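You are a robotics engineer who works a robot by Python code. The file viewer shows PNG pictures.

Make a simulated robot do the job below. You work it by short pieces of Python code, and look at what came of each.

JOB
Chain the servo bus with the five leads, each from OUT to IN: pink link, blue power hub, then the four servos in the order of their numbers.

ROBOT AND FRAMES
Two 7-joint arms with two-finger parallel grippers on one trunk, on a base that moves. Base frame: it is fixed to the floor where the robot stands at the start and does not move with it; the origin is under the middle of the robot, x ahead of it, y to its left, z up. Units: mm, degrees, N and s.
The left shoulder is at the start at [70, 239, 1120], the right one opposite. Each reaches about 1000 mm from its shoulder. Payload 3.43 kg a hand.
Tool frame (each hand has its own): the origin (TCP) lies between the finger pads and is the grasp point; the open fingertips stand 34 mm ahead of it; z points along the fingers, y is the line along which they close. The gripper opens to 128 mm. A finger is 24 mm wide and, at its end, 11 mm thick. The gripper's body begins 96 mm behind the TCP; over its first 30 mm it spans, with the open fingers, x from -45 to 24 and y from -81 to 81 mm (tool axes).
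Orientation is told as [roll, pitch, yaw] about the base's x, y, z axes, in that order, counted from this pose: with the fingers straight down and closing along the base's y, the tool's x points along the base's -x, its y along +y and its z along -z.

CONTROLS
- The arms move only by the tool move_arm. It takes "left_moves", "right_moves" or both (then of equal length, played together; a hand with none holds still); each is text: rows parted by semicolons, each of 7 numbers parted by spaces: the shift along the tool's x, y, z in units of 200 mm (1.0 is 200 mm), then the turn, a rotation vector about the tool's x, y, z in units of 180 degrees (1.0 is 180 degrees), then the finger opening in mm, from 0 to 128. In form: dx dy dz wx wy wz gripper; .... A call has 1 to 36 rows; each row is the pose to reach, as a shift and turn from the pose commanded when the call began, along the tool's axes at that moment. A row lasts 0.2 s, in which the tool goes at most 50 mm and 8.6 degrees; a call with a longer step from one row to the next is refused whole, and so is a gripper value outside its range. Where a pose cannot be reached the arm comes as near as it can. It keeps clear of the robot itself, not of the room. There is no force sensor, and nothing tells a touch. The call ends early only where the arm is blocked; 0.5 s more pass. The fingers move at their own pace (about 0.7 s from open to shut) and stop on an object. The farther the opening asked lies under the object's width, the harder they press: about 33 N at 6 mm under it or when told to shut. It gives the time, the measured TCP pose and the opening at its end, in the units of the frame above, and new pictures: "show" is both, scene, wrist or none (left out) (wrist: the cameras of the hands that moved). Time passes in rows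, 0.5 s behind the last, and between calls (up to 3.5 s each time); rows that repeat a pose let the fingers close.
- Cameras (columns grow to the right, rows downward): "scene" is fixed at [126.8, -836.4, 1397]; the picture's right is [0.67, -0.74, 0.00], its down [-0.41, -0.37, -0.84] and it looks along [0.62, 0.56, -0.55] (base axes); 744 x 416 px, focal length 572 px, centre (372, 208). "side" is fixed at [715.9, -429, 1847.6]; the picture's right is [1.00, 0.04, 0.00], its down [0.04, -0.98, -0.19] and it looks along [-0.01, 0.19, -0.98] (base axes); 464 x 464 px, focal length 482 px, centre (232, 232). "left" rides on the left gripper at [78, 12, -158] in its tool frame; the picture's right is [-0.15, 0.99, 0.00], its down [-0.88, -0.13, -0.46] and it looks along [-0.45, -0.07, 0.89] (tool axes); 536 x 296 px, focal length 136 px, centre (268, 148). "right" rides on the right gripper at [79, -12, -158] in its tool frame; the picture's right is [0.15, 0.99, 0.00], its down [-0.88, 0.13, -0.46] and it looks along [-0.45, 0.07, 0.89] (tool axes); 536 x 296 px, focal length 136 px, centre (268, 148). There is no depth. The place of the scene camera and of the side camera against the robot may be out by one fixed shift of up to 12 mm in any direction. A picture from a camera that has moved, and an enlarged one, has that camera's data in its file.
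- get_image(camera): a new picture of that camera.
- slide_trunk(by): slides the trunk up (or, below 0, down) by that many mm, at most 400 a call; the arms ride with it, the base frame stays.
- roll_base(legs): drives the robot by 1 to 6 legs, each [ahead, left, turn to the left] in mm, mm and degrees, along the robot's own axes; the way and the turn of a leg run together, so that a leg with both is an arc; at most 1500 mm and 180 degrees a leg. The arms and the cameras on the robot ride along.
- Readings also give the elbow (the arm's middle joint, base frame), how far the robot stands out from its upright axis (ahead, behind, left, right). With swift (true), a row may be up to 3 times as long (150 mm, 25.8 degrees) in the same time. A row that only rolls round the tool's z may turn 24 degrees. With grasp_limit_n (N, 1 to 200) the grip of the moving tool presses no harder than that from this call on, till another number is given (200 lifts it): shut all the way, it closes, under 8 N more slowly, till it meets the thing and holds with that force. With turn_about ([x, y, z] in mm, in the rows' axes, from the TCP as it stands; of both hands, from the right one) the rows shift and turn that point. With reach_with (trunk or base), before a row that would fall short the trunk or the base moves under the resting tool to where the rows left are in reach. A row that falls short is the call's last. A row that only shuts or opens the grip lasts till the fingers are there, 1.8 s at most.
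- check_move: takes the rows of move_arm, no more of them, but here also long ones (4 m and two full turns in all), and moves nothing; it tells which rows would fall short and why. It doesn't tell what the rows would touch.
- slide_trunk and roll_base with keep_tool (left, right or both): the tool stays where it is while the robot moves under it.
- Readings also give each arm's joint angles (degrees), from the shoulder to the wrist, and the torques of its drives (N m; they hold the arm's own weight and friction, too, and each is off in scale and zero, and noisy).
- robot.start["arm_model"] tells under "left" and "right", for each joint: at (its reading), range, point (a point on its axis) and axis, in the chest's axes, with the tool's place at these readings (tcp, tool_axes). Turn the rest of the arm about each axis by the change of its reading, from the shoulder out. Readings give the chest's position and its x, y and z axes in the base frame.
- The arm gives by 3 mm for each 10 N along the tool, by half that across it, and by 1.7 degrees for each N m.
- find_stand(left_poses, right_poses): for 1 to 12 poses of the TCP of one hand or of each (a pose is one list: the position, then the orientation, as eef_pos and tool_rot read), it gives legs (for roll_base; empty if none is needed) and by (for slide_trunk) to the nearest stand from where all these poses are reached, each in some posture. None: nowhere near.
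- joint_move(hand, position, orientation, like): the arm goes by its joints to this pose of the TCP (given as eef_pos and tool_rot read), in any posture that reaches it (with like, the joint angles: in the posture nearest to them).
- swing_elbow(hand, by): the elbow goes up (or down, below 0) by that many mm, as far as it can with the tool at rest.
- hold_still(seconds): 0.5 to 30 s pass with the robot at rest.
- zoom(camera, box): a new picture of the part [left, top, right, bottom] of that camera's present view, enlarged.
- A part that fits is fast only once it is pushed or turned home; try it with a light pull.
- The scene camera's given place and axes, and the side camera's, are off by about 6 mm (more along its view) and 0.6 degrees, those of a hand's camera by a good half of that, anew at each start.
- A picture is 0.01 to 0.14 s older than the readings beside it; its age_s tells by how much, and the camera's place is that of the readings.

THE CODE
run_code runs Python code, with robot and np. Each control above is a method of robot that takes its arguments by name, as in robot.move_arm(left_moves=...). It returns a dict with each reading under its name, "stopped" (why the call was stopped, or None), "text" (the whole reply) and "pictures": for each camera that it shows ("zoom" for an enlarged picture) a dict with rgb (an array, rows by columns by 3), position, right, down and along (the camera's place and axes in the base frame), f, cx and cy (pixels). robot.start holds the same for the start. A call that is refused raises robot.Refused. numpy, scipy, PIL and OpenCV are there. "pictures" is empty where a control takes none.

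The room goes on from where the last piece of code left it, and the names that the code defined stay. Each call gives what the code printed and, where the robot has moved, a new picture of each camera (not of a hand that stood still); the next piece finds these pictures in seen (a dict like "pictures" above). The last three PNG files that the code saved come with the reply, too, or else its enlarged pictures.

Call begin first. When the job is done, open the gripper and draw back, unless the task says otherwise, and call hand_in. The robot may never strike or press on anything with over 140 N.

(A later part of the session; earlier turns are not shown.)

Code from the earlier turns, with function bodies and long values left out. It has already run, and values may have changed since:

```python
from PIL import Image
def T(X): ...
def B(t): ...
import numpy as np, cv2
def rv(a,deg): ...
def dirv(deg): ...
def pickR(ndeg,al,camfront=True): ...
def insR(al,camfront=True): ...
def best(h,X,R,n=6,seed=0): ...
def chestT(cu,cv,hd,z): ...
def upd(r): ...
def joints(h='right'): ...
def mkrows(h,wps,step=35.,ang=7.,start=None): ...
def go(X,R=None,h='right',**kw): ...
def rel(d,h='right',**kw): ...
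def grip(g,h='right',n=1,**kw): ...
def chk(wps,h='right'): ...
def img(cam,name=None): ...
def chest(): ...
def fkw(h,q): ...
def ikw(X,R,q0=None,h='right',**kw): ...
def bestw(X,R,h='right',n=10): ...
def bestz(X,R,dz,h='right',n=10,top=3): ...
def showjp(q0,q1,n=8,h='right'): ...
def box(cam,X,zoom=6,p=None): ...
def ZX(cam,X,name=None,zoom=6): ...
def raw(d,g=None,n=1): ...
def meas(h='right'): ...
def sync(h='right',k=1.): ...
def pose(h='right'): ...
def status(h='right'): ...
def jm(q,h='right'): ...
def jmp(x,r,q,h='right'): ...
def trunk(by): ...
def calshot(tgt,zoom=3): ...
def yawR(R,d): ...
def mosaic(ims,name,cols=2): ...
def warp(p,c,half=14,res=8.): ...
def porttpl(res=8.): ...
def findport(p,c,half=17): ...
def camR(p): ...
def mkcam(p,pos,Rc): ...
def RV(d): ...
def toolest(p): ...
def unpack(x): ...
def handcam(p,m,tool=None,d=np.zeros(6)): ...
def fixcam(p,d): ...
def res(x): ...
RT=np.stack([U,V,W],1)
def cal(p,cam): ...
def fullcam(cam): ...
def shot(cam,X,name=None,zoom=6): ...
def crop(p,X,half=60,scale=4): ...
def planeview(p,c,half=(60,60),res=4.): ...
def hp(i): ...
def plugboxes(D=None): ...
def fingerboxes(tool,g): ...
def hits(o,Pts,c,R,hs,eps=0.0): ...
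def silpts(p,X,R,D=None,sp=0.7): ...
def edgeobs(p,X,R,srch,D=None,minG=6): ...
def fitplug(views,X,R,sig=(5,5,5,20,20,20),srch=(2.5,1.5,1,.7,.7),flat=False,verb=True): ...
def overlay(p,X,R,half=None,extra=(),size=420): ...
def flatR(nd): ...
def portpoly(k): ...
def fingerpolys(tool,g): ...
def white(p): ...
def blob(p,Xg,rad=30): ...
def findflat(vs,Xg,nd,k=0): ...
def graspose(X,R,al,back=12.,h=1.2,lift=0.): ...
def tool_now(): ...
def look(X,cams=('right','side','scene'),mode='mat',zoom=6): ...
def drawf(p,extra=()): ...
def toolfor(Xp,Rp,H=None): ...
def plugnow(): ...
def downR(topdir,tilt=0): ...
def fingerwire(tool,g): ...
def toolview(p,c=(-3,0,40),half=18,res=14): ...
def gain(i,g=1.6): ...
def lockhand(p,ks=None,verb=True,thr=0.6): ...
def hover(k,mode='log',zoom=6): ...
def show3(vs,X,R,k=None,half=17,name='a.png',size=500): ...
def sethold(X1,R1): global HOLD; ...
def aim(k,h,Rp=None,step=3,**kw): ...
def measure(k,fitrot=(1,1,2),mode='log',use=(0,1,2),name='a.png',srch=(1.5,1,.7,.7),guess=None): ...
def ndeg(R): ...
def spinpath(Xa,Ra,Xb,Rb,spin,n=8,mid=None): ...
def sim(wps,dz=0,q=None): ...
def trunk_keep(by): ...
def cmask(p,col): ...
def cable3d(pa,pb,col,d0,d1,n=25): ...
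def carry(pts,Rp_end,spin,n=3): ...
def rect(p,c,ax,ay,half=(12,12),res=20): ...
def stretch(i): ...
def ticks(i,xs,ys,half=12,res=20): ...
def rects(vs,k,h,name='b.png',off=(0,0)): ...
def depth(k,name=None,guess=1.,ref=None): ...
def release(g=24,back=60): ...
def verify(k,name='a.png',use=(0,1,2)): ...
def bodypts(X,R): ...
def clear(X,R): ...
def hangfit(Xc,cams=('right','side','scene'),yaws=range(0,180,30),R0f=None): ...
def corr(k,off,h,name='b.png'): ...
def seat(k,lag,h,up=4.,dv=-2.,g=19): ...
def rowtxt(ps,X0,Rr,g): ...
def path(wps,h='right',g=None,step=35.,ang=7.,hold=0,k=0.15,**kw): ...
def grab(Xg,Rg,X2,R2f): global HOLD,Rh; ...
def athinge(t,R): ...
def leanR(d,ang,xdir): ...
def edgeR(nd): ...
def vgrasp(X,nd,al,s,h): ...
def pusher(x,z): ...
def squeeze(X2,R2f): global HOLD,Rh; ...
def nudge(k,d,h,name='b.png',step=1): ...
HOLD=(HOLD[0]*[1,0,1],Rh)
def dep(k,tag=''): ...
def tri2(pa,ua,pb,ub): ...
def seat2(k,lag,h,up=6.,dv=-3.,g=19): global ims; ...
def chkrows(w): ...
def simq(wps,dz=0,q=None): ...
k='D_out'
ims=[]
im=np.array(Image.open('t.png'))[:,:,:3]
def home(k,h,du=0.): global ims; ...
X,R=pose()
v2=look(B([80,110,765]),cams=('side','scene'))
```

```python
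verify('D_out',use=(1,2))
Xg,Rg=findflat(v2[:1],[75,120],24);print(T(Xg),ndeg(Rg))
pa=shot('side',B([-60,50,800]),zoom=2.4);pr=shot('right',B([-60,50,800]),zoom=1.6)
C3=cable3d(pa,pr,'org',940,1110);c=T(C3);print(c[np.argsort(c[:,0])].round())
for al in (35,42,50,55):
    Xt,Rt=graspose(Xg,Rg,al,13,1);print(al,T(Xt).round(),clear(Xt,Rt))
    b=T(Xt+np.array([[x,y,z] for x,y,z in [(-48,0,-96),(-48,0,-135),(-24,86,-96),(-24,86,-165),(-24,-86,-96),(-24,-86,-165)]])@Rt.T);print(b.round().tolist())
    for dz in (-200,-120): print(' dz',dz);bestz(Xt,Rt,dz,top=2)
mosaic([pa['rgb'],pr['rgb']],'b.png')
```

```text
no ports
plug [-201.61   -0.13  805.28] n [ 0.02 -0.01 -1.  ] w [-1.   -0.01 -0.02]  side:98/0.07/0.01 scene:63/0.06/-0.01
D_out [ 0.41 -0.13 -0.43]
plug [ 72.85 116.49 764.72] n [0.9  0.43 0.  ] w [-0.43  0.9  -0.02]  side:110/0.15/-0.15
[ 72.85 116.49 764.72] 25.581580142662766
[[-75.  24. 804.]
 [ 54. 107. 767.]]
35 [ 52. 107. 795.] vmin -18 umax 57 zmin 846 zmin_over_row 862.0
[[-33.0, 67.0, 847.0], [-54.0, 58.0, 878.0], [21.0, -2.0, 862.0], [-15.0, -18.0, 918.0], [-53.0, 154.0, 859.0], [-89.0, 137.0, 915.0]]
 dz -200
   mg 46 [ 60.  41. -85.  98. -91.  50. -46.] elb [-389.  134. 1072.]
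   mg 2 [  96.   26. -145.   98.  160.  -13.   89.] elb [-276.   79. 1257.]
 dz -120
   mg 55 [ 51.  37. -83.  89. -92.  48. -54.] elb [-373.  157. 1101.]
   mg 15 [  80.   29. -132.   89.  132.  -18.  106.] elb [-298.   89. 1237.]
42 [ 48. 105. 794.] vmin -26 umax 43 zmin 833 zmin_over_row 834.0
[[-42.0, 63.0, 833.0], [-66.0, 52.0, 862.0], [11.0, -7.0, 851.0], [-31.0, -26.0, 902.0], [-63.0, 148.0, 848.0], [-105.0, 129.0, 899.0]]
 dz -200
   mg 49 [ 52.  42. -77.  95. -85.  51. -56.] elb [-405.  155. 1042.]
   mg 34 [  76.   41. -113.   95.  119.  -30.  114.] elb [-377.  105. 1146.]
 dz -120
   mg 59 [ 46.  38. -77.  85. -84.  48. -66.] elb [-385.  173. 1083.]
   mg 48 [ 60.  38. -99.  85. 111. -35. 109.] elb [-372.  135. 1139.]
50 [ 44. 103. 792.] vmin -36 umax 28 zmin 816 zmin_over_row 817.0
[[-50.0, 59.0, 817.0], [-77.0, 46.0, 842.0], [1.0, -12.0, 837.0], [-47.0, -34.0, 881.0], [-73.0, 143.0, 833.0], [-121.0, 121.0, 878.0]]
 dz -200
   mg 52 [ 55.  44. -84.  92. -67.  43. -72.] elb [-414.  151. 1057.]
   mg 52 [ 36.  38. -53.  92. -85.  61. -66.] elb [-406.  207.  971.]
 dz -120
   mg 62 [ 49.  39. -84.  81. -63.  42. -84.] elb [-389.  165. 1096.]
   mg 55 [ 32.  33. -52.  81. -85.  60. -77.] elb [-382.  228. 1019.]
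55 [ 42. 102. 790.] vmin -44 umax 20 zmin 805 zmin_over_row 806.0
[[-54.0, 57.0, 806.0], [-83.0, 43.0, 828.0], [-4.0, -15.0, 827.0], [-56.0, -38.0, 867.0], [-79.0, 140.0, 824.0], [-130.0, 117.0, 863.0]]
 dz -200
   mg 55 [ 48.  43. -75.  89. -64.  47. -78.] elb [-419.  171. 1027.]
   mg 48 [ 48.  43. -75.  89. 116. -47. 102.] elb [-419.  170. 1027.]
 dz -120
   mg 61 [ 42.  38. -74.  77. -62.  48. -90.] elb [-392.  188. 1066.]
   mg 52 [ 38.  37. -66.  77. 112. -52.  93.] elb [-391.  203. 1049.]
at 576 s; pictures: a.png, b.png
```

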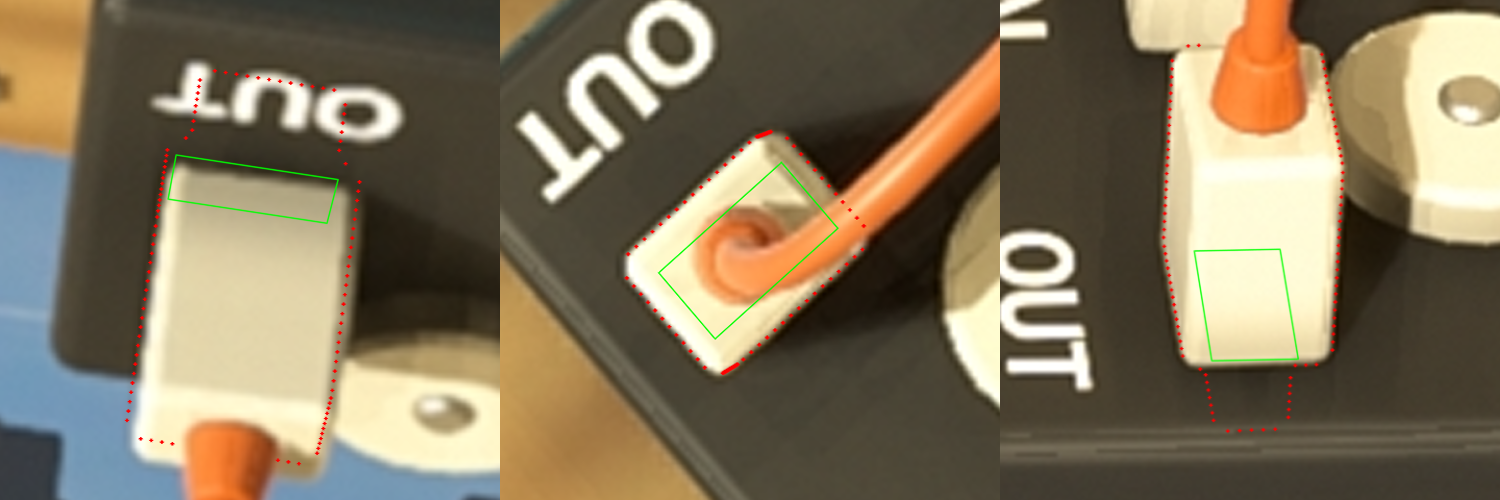

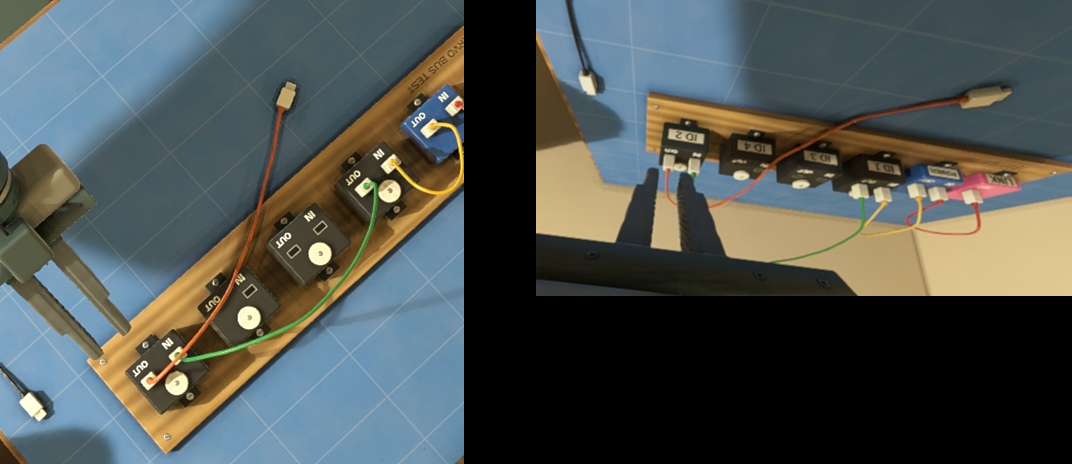

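```python
al=42;hd=20
Rg2=flatR(hd);Xg2=Xg-Rg[:,0]*11+Rg2[:,0]*11
Xt,Rt=graspose(Xg2,Rg2,al,15.5,1);print(T(Xt),clear(Xt,Rt))
X,R=pose();Xa=B([-150,130,890]);Xb=Xt+B([0,25,70])-B([0,0,0])
w=[(Xa,R)]+spinpath(Xa,R,Xb,Rt,0,8)+[(Xt+[0,0,25],Rt),(Xt,Rt)]
for dz in (0,-100):
    print(dz);sim(w,dz)
for X_,R_ in w: print(clear(X_,R_))
```

```text
[ 45.7  105.47 794.02] vmin -19 umax 32 zmin 833 zmin_over_row 849.0
0
[-150.  130.  890.] [ 10.  42. -61. 119. -17. -83.  90.] e0 mg25 elb [-481.  341. 1112.] wr [-150.  297. 1057.]
[-126.  130.  887.] [  8.  41. -54. 119.  -8. -77.  94.] e0 mg25 elb [-478.  347. 1107.] wr [-149.  277. 1070.]
[-101.  130.  884.] [  8.  39. -49. 118.   2. -72.  98.] e0 mg26 elb [-471.  351. 1101.] wr [-148.  253. 1079.]
[-77. 130. 880.] [  8.  37. -44. 115.  13. -69. 100.] e0 mg29 elb [-460.  351. 1094.] wr [-146.  227. 1084.]
[-52. 130. 877.] [  8.  35. -40. 112.  25. -67. 103.] e0 mg32 elb [-445.  349. 1087.] wr [-142.  199. 1084.]
[-28. 130. 874.] [ 10.  32. -36. 107.  37. -66. 105.] e0 mg37 elb [-425.  344. 1080.] wr [-136.  169. 1080.]
[ -3. 130. 871.] [ 12.  29. -34. 101.  48. -67. 107.] e0 mg43 elb [-402.  336. 1074.] wr [-128.  138. 1071.]
[ 21. 130. 867.] [ 15.  26. -32.  94.  58. -69. 109.] e0 mg46 elb [-375.  325. 1070.] wr [-117.  107. 1057.]
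[ 46. 130. 864.] [ 18.  23. -31.  85.  67. -71. 112.] e0 mg44 elb [-344.  311. 1069.] wr [-103.   76. 1039.]
[ 46. 105. 819.] [ 21.  20. -32.  72.  69. -68. 103.] e0 mg43 elb [-320.  299. 1072.] wr [-103.   51.  994.]
[ 46. 105. 794.] [ 21.  19. -33.  67.  70. -66.  99.] e0 mg42 elb [-310.  299. 1070.] wr [-103.   51.  969.]
-100
[-150.  130.  890.] [ 14.  45. -58. 133. -10. -97.  84.] e0 mg11 elb [-487.  311. 1033.] wr [-150.  297. 1057.]
[-126.  130.  887.] [ 13.  43. -51. 133.  -1. -92.  90.] e0 mg11 elb [-482.  318. 1025.] wr [-149.  277. 1070.]
[-101.  130.  884.] [ 12.  41. -44. 131.  10. -87.  95.] e0 mg13 elb [-473.  323. 1016.] wr [-148.  253. 1079.]
[-77. 130. 880.] [ 12.  38. -39. 129.  20. -84. 100.] e0 mg15 elb [-460.  326. 1006.] wr [-146.  227. 1084.]
[-52. 130. 877.] [ 12.  36. -34. 125.  30. -82. 105.] e0 mg19 elb [-443.  326.  997.] wr [-142.  199. 1084.]
[-28. 130. 874.] [ 13.  33. -31. 120.  40. -81. 109.] e0 mg24 elb [-423.  323.  989.] wr [-136.  169. 1080.]
[ -3. 130. 871.] [ 15.  30. -28. 114.  49. -81. 114.] e0 mg30 elb [-400.  318.  982.] wr [-128.  138. 1071.]
[ 21. 130. 867.] [ 17.  27. -27. 107.  58. -81. 119.] e0 mg34 elb [-376.  310.  978.] wr [-117.  107. 1057.]
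[ 46. 130. 864.] [ 20.  24. -27.  99.  66. -82. 123.] e0 mg33 elb [-350.  299.  977.] wr [-103.   76. 1039.]
[ 46. 105. 819.] [ 21.  23. -28.  89.  67. -78. 116.] e0 mg37 elb [-341.  291.  980.] wr [-103.   51.  994.]
[ 46. 105. 794.] [ 21.  23. -30.  85.  68. -75. 113.] e0 mg40 elb [-339.  293.  978.] wr [-103.   51.  969.]
vmin 164 umax -64 zmin 922 zmin_over_row None
vmin 150 umax -47 zmin 930 zmin_over_row None
vmin 136 umax -33 zmin 923 zmin_over_row None
vmin 120 umax -22 zmin 919 zmin_over_row None
vmin 95 umax -13 zmin 920 zmin_over_row None
vmin 72 umax -4 zmin 915 zmin_over_row None
vmin 51 umax 6 zmin 913 zmin_over_row None
vmin 27 umax 18 zmin 913 zmin_over_row 948.0
vmin 6 umax 32 zmin 903 zmin_over_row 919.0
vmin -19 umax 32 zmin 858 zmin_over_row 874.0
vmin -19 umax 32 zmin 833 zmin_over_row 849.0
at 576 s; pictures: none, as the robot has not moved
```

```python
path(w[:-2],step=30,ang=7,g=25);status()
trunk_keep(-60)
go(Xt+[0,0,25],Rt,step=10);status()
vs=look(Xg);X1,R1=fitplug(vs[1:],Xg,Rg,flat=True);show3(vs,X1,R1,half=30)
X2,R2=fitplug(vs[:1],X1,R1,flat=True,srch=(4,2.5,1.5,1,.7));print(R1.T@(X2-X1))
```

```text
r t 580.8 T [ 45.65 130.21 864.  ] err [-0.27 -1.49 -0.1 ] [0.   0.   0.15] z [ 0.63  0.23 -0.74] g 24.9 q [ 20.  26. -38.  86.  70. -66. 114.] elb [-364.  288. 1083.]
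r t 584.0 T [ 45.5  105.73 819.21] err [-1.12  1.46  1.09] [ 0.21 -0.2  -0.16] z [ 0.63  0.23 -0.74] g 24.9 q [ 23.  26. -38.  84.  72. -68. 114.] elb [-359.  274. 1028.]
plug [ 72.72 116.38 764.66] n [0.9  0.44 0.  ] w [-0.44  0.9  -0.02]  side:111/0.26/-0.26 scene:83/0.13/-0.12
plug [ 72.15 116.55 764.79] n [ 0.89  0.45 -0.  ] w [-0.45  0.89  0.01]  right:107/0.16/-0.16
[-0.44  0.41  0.14]
at 584 s; pictures: scene, right, left, side, a.png
```

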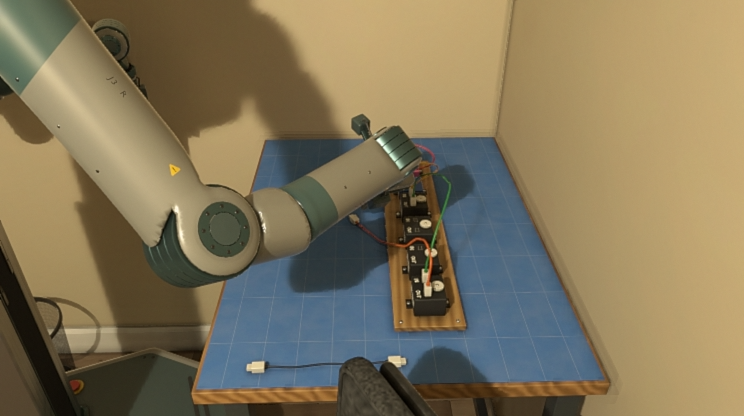

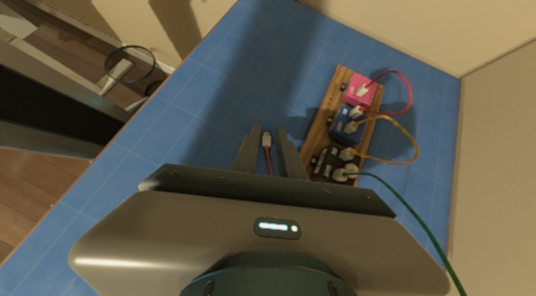

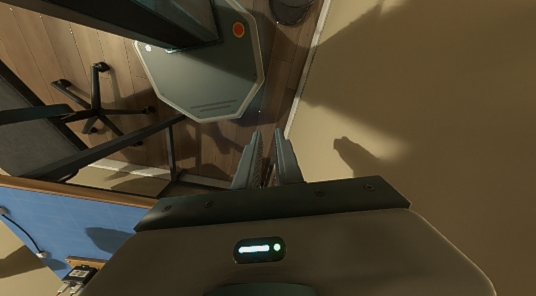

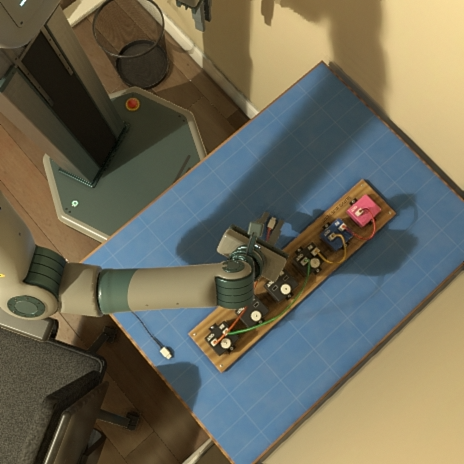

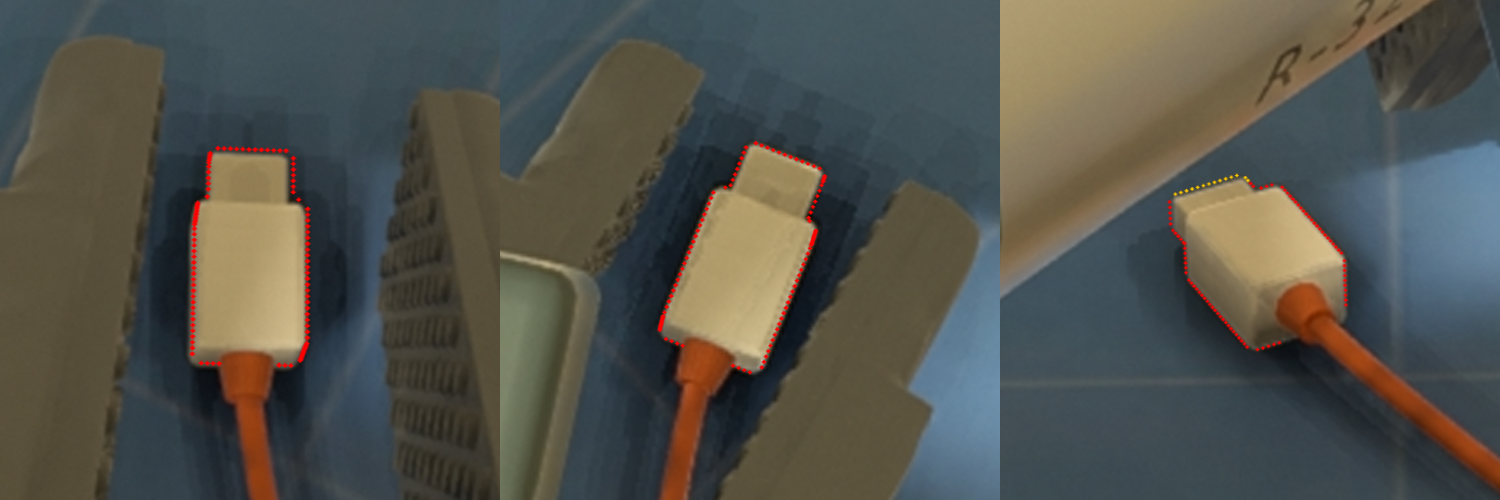

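```python
hd=22;Rg2=flatR(hd);Xg2=(X1+X2)/2-R1[:,0]*11+Rg2[:,0]*11
Xt,Rt=graspose(Xg2,Rg2,al,15.,1)
go(Xt+[0,0,7],Rt,step=6,k=0);go(Xt,Rt,step=3,k=0);grip(20);grip(16);status()
vs=look(X1);X3,R3=fitplug(vs[1:],X1,R1,flat=True);show3(vs,X3,R3,half=25)
X4,R4=fitplug(vs[:1],X2,R1,flat=True,srch=(4,2.5,1.5,1,.7));print(R1.T@(X4-X3),Rg2.T@(X4-Xg2))
mosaic([drawf(crop(p,Xg,half=130,scale=2)) for p in vs],'b.png',3)
```

```text
r t 587.8 T [ 46.03 104.95 794.  ] err [ 0.23  0.88 -1.  ] [-0.18  0.04 -0.16] z [ 0.62  0.25 -0.74] g 15.7 q [ 23.  25. -38.  79.  73. -67. 108.] elb [-344.  277. 1030.]
plug [ 72.87 116.46 764.71] n [ 0.91  0.43 -0.  ] w [-0.43  0.91 -0.01]  side:100/0.10/-0.06
plug [ 73.01 116.47 764.74] n [ 0.89  0.45 -0.  ] w [-0.45  0.89  0.  ]  right:78/0.09/-0.02
[ 0.12 -0.04  0.02] [0.5  0.58 0.04]
at 588 s; pictures: scene, right, side, a.png, b.png
```

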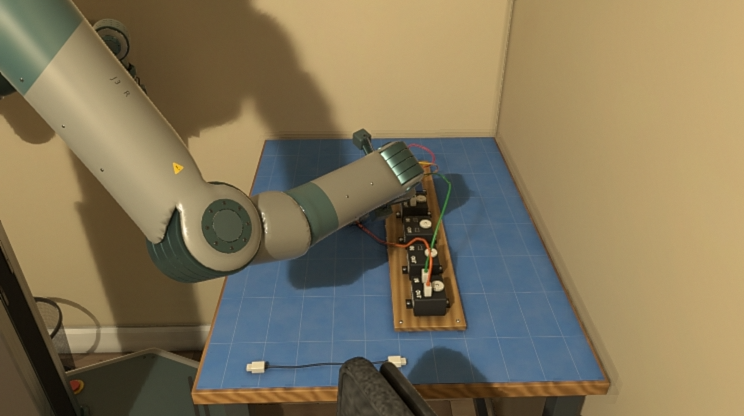

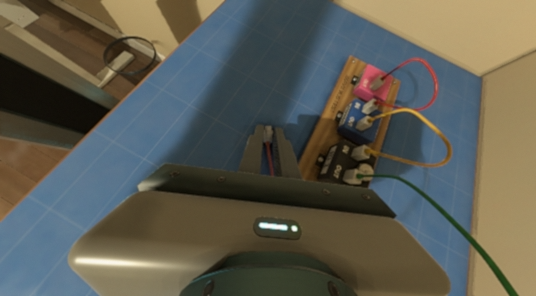

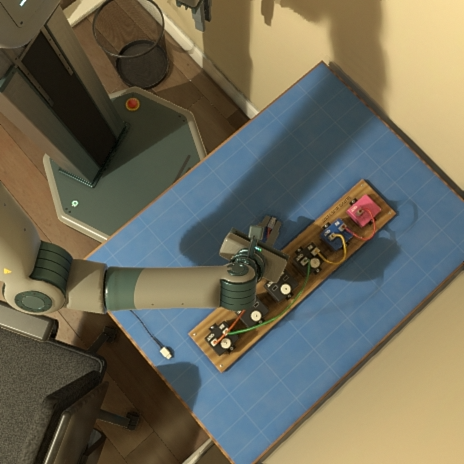

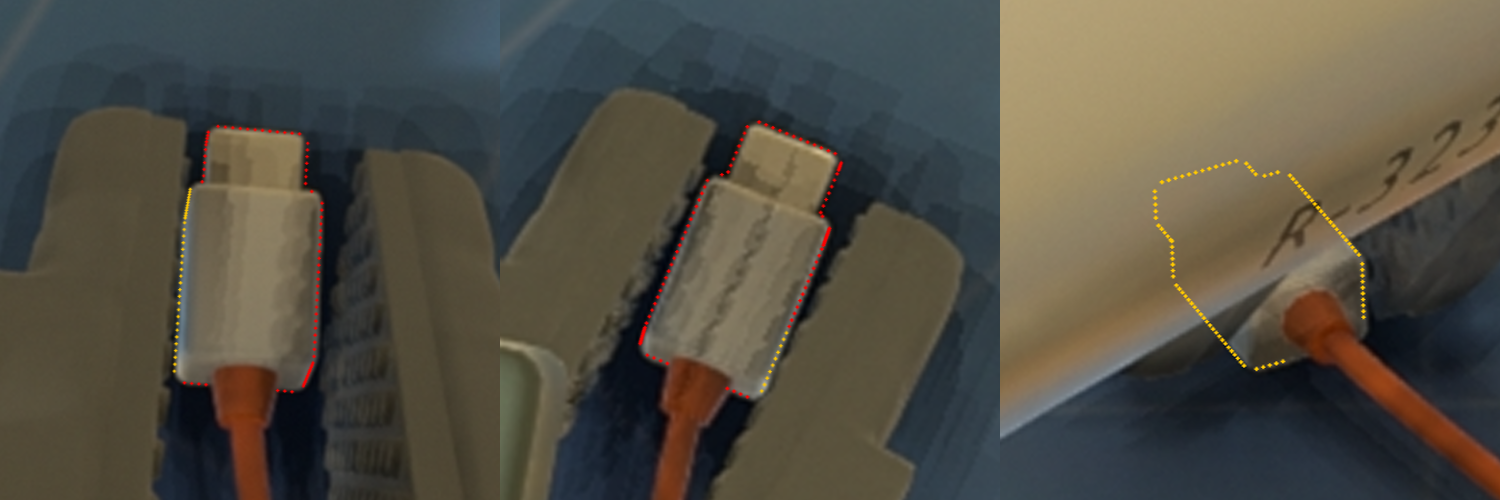

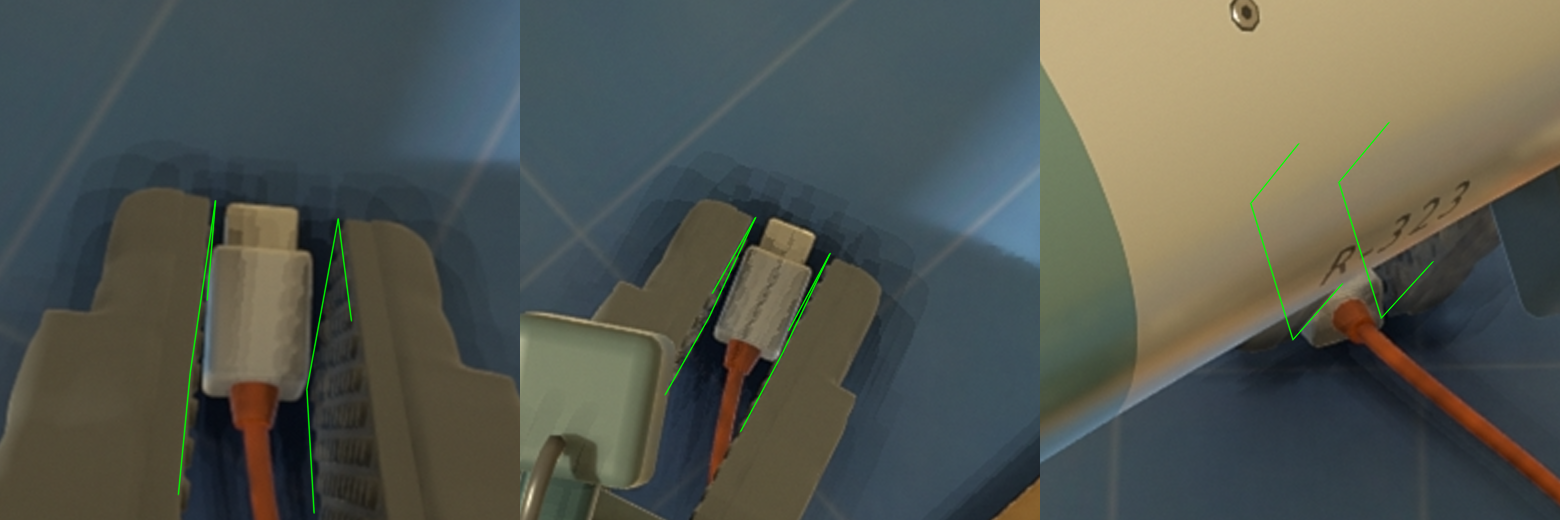

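```python
squeeze(Xg2+Rg2[:,0]*0.5,Rg2);print(HOLD[0])
rel([-2,0,10],step=5,k=0);rel([-6,4,20],step=10);status()
pts=[(50,115,820),(30,95,850),(10,60,865),(2,25,862)]
w=carry(pts,downR(90,30),0)
print((RT.T@downR(90,30)).round(2))
sim(w[1::2])
for X_,R_ in w: print(clear(X_,R_))
```

```text
r t 589.6 T [ 46.03 104.95 794.  ] err [0.67 0.04 0.5 ] [ 0.04 -0.09 -0.03] z [ 0.62  0.25 -0.74] g 11.8 q [ 23.  25. -38.  79.  73. -67. 108.] elb [-343.  274. 1026.]
[ 2.2  0.  41.4]
r t 592.1 T [ 38.01 108.86 823.91] err [-0.1  -0.49 -0.51] [ 0.03 -0.08 -0.02] z [ 0.62  0.25 -0.74] g 11.8 q [ 23.  27. -37.  85.  73. -70. 112.] elb [-361.  273. 1034.]
[[-0.   -1.   -0.  ]
 [ 0.5  -0.    0.87]
 [-0.87  0.    0.5 ]]
[ 31. 109. 845.] [ 25.  30. -42.  93.  64. -70. 112.] e0 mg45 elb [-375.  262. 1047.] wr [ -96.   71. 1040.]
[ 23. 104. 866.] [ 28.  32. -47. 100.  57. -74. 111.] e0 mg41 elb [-382.  244. 1063.] wr [ -82.   89. 1077.]
[ 15.  95. 888.] [ 33.  34. -52. 104.  50. -79. 107.] e0 mg36 elb [-381.  222. 1082.] wr [ -66.  102. 1110.]
[  6.  75. 900.] [ 38.  34. -57. 105.  45. -83. 101.] e0 mg32 elb [-373.  199. 1102.] wr [ -49.  105. 1127.]
[  2.  55. 905.] [ 43.  33. -64. 104.  41. -87.  93.] e0 mg28 elb [-356.  179. 1119.] wr [ -26.  108. 1133.]
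[  2.  36. 902.] [ 48.  31. -70. 101.  37. -91.  85.] e0 mg24 elb [-332.  163. 1133.] wr [   2.  109. 1127.]
vmin -12 umax 33 zmin 879 zmin_over_row 903.0
vmin -3 umax 39 zmin 895 zmin_over_row 925.0
vmin 8 umax 45 zmin 907 zmin_over_row 946.0
vmin 15 umax 51 zmin 920 zmin_over_row 966.0
vmin 23 umax 56 zmin 934 zmin_over_row 984.0
vmin 30 umax 61 zmin 949 zmin_over_row 1001.0
vmin 31 umax 66 zmin 959 zmin_over_row 989.0
vmin 33 umax 70 zmin 969 zmin_over_row 1000.0
vmin 31 umax 73 zmin 977 zmin_over_row 999.0
vmin 27 umax 79 zmin 979 zmin_over_row 1003.0
vmin 23 umax 84 zmin 982 zmin_over_row 1006.0
vmin 20 umax 88 zmin 986 zmin_over_row 1001.0
at 592 s; pictures: scene, right, side
```

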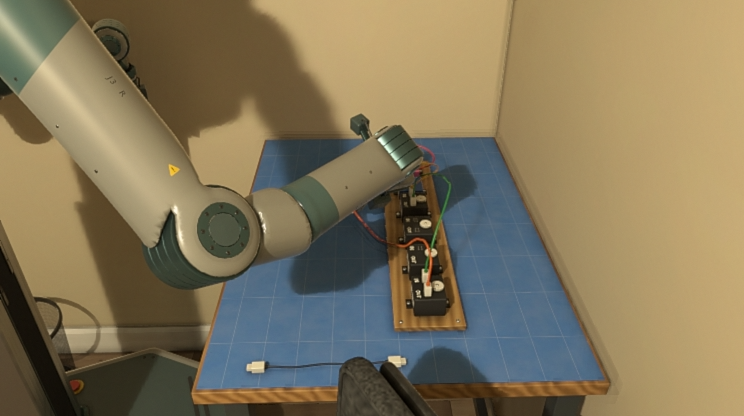

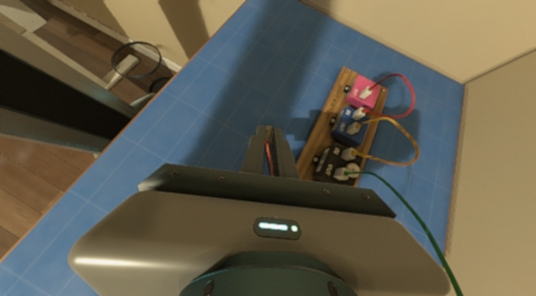

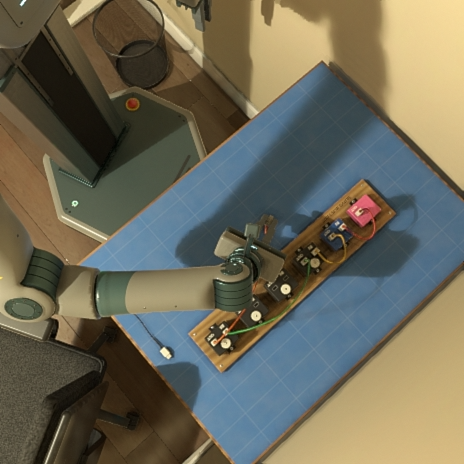

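```python
path(w,step=15,ang=5);status()
pa=shot('side',B([-80,0,850]),zoom=2.6);pb=shot('scene',B([-80,0,850]),zoom=2.6)
mosaic([pa['rgb'],pb['rgb']],'b.png')
```

```text
r t 597.3 T [  1.89  35.94 902.15] err [-0.63  1.32  0.55] [-0.17  0.   -0.28] z [-0.   -0.31 -0.95] g 11.8 q [ 46.  30. -68. 102.  35. -92.  84.] elb [-333.  172. 1123.]
at 597 s; pictures: scene, right, side, b.png
```

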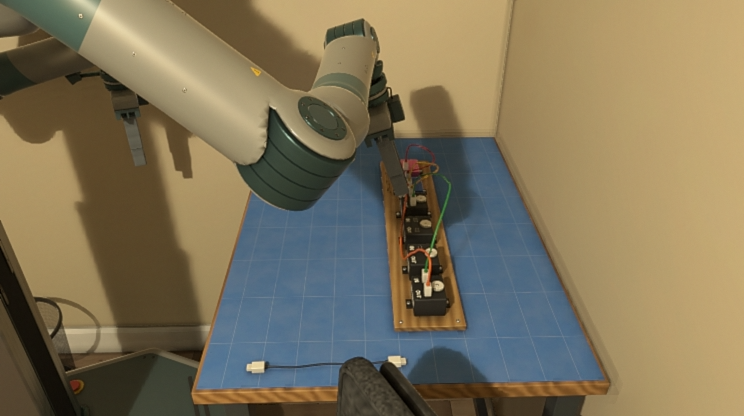

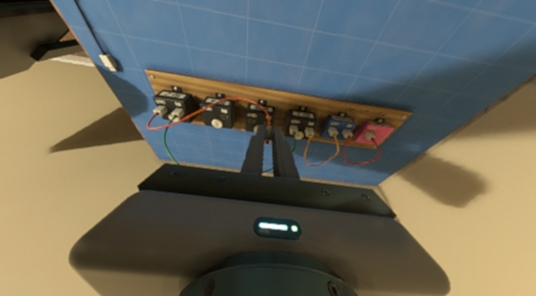

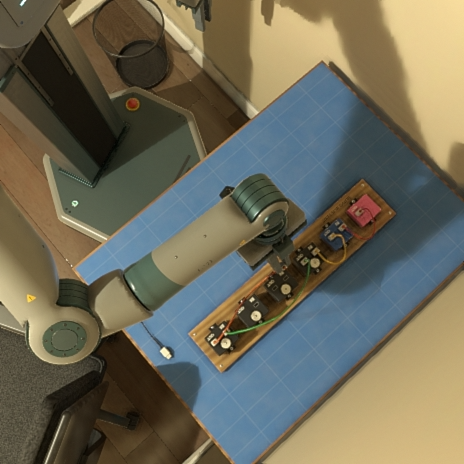

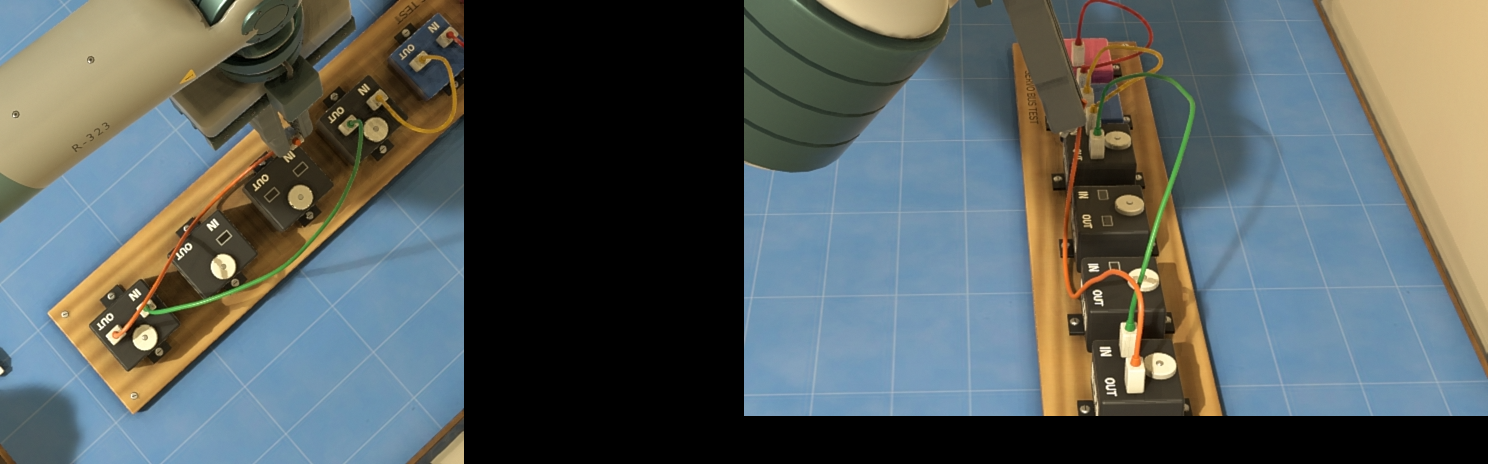

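```python
Xp,Rp=plugnow();vs=look(Xp-Rp[:,0]*8);show3(vs,Xp,Rp,half=35);status()
```

```text
r t 597.3 T [  1.89  35.94 902.15] err [-0.63  1.32  0.55] [-0.17  0.   -0.28] z [-0.   -0.31 -0.95] g 11.8 q [ 46.  30. -68. 102.  35. -92.  84.] elb [-333.  172. 1123.]
at 597 s; pictures: a.png
```

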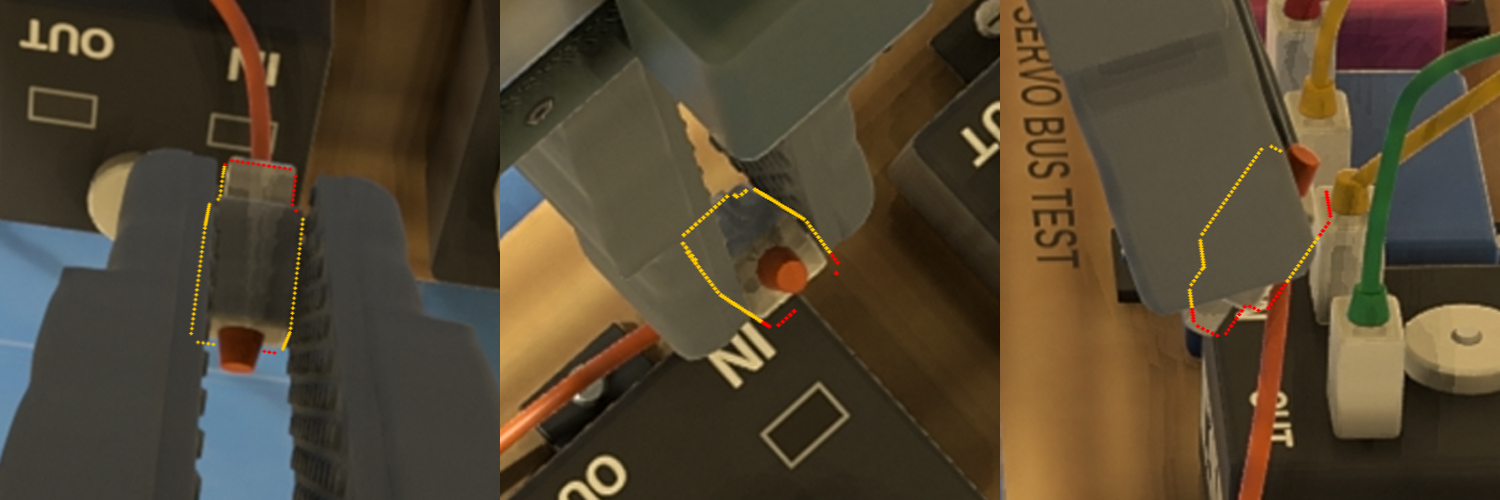

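```python
w=carry([(30,60,860),(70,90,835),(90,100,805)],downR(45,45),0)
sim(w[2::3])
for X_,R_ in w[2::3]: print(clear(X_,R_))
path(w,step=12,ang=5);status()
def cab(c=(-60,50,820),z=2.3):
    pa=shot('side',B(c),zoom=z);pb=shot('scene',B(c),zoom=z);pr=shot('right',B(c),zoom=1.5)
    M=np.zeros((464,464+744+536,3),np.uint8);M[:464,:464]=pa['rgb'];M[:416,464:1208]=pb['rgb'];M[:296,1208:]=pr['rgb'];Image.fromarray(M).save('b.png');return pa,pb,pr
cab();Xp,Rp=plugnow();vs=look(Xp-Rp[:,0]*8);show3(vs,Xp,Rp,half=35)
```

```text
[ 30.  67. 901.] [ 44.  25. -64. 100.  37. -97.  97.] e0 mg18 elb [-299.  179. 1107.] wr [  33.  119. 1131.]
[ 70.  93. 876.] [ 42.  18. -62.  93.  37. -98. 110.] e0 mg17 elb [-253.  197. 1085.] wr [  76.  124. 1110.]
[ 90. 100. 846.] [ 40.  13. -59.  84.  38. -97. 120.] e0 mg18 elb [-223.  213. 1072.] wr [  99.  109. 1082.]
vmin 37 umax 121 zmin 985 zmin_over_row 1004.0
vmin 43 umax 161 zmin 965 zmin_over_row 978.0
vmin 26 umax 176 zmin 941 zmin_over_row 944.0
r t 602.1 T [ 89.7  100.07 846.72] err [-1.58  0.47  1.48] [-0.12 -0.24  0.16] z [-0.04 -0.04 -1.  ] g 11.8 q [ 39.  13. -57.  85.  36. -99. 120.] elb [-226.  217. 1066.]
at 602 s; pictures: scene, right, side, b.png, a.png
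```

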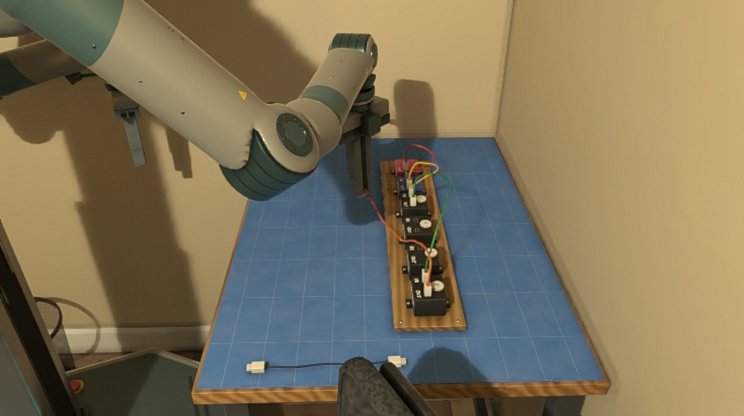

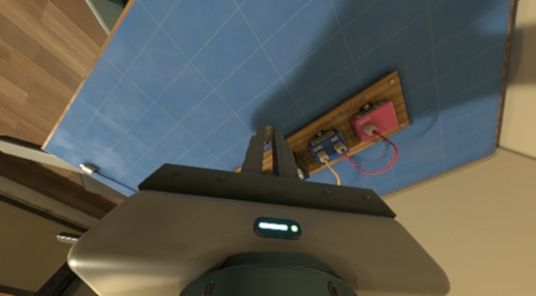

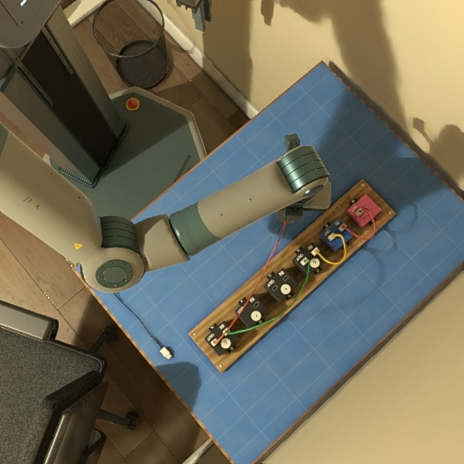

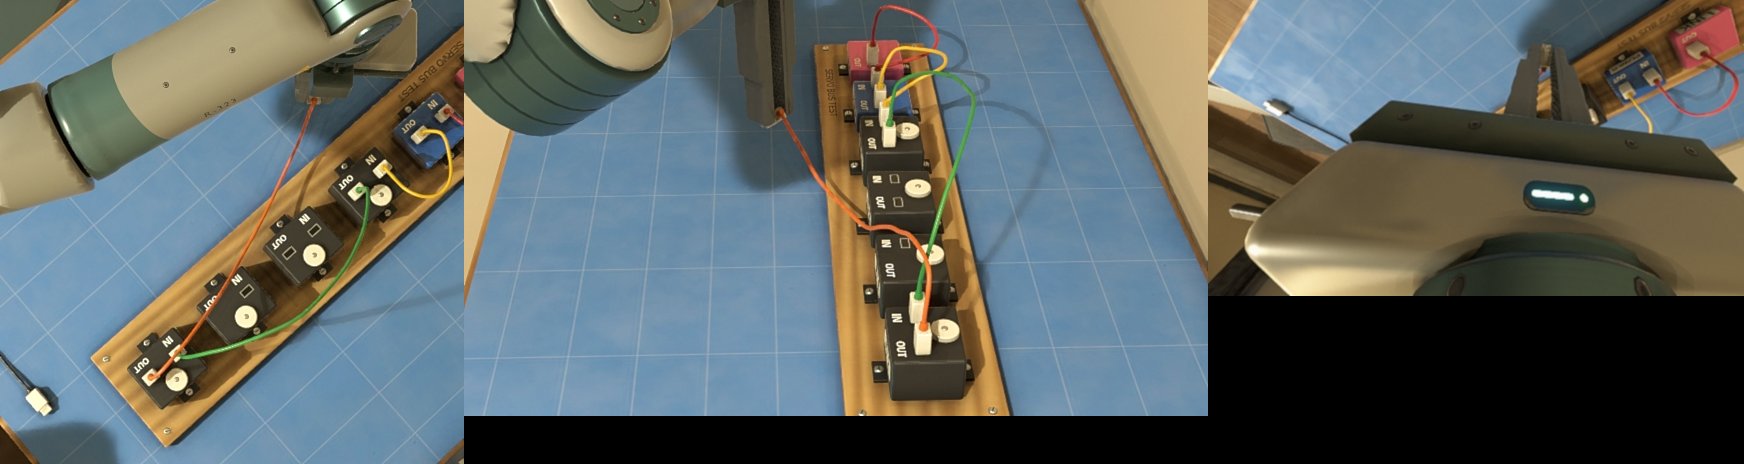

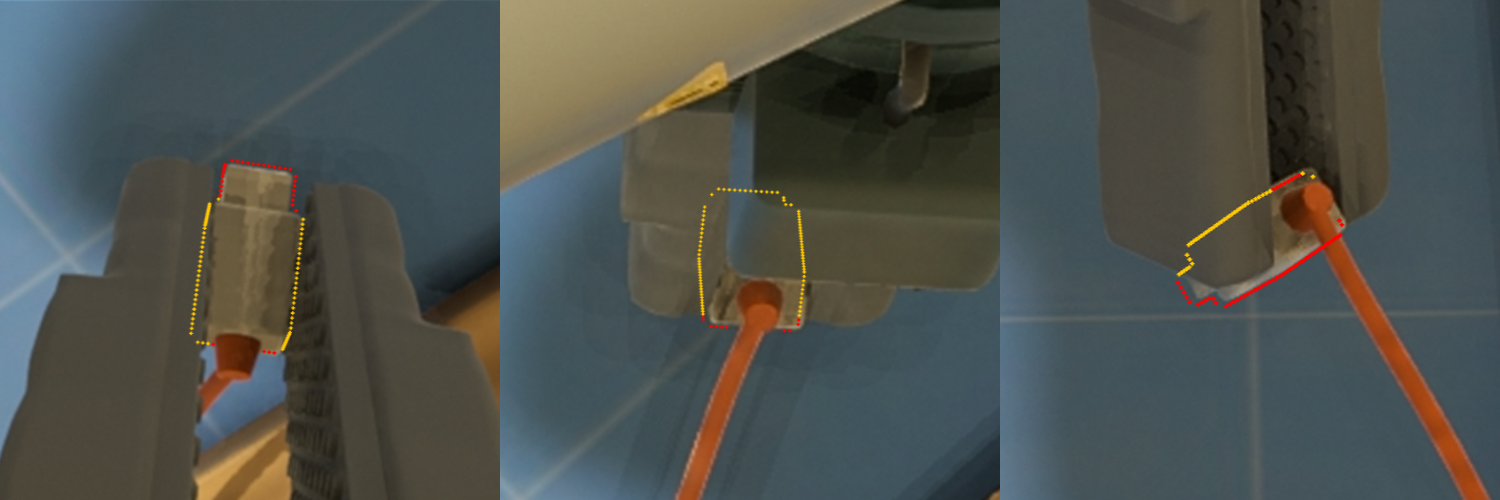

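```python
def shape(pa,pb):
    C3=cable3d(pa,pb,'org',930,1110);c=T(C3);print(c[np.argsort(c[:,0])].round().astype(int).tolist())
pa,pb,pr=cab();shape(pa,pb)
w=carry([(75,150,795),(30,190,790),(-30,195,790)],downR(80,45),0)
sim(w[2::3])
path(w,step=12,ang=5);status()
pa,pb,pr=cab((-100,80,820));shape(pa,pb)
```

```text
[[-200, 1, 824], [-178, -2, 864], [-156, 2, 859], [-38, 37, 800], [-25, 42, 797], [-12, 47, 795], [81, 90, 821]]
[ 75. 150. 836.] [ 36.  16. -62.  93.  37. -98. 115.] e0 mg17 elb [-249.  228. 1056.] wr [  81.  160. 1072.]
[ 30. 190. 831.] [ 34.  23. -66. 104.  37. -97. 109.] e0 mg18 elb [-302.  233. 1054.] wr [  34.  201. 1067.]
[-30. 195. 831.] [ 33.  32. -69. 111.  39. -94. 100.] e0 mg21 elb [-365.  228. 1073.] wr [ -28.  207. 1067.]
r t 606.1 T [-29.87 194.99 831.91] err [0.76 0.08 2.59] [-0.08  0.01 -0.11] z [-0.01 -0.05 -1.  ] g 11.8 q [ 32.  31. -67. 112.  39. -95. 100.] elb [-365.  229. 1066.]
[[-181, -3, 811], [-148, 3, 853], [-95, 34, 796], [-85, 47, 783]]
at 606 s; pictures: scene, right, side, b.png
```

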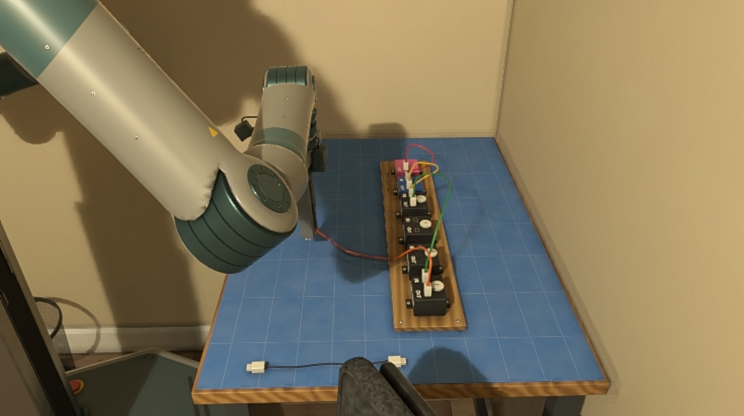

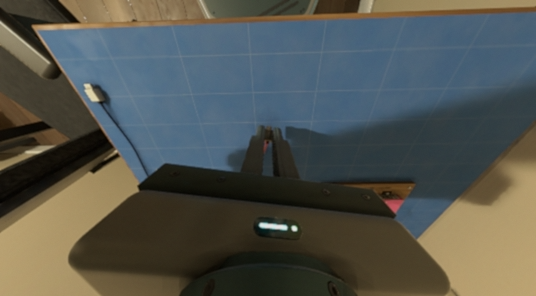

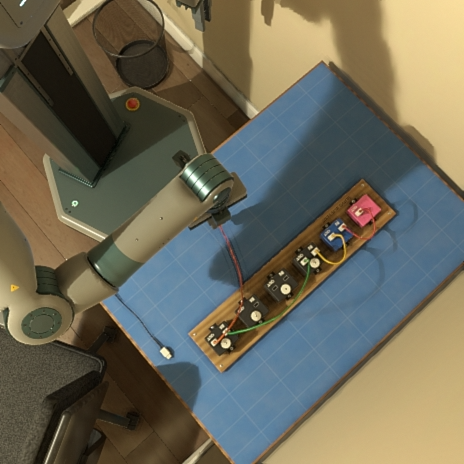

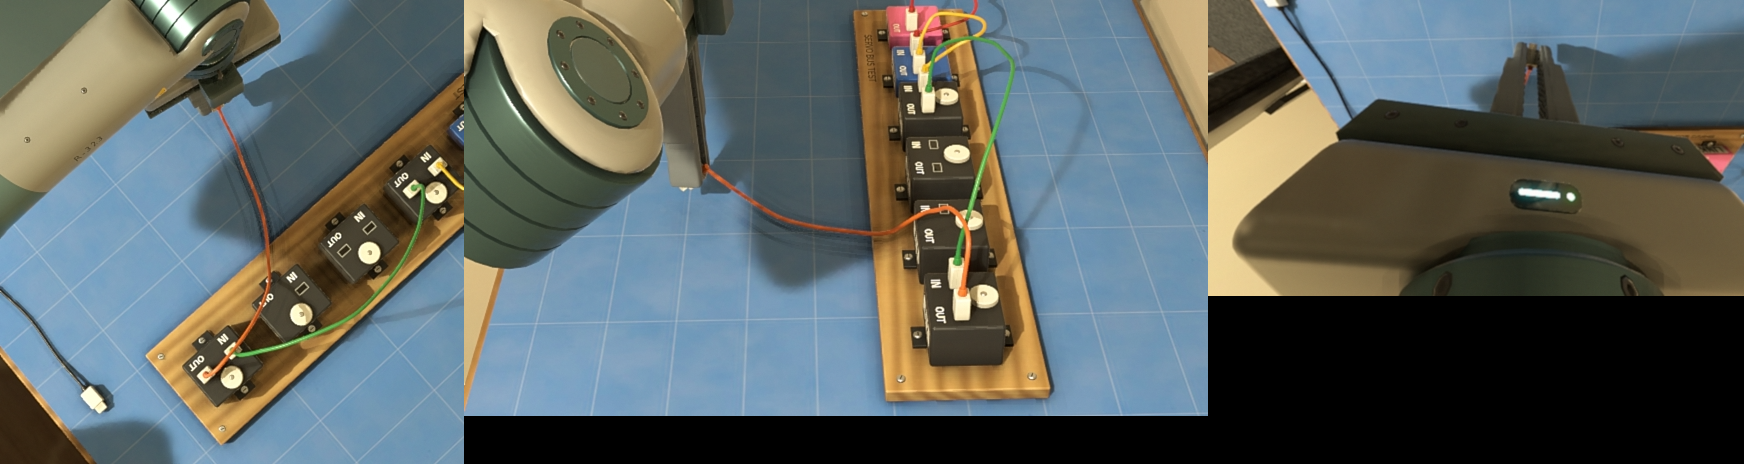

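```python
w=carry([(-80,185,780),(-125,160,780)],downR(100,45),0)
sim(w[2::3])
path(w,step=10,ang=5);status()
pa,pb,pr=cab((-120,80,820));shape(pa,pb)
```

```text
[-80. 185. 821.] [ 32.  39. -69. 113.  40. -88.  88.] e0 mg27 elb [-415.  231. 1091.] wr [ -80.  197. 1057.]
[-125.  160.  821.] [ 33.  45. -70. 112.  44. -82.  75.] e0 mg32 elb [-455.  226. 1121.] wr [-127.  172. 1057.]
r t 609.9 T [-124.95  160.05  821.57] err [0.25 0.44 0.63] [ 0.08  0.01 -0.11] z [ 0.01 -0.05 -1.  ] g 11.8 q [ 33.  45. -70. 113.  43. -83.  76.] elb [-456.  228. 1117.]
[[-179, -3, 809], [-154, 0, 861], [-80, 29, 795], [-71, 40, 783], [-64, 52, 774]]
at 610 s; pictures: scene, right, side, b.png
```

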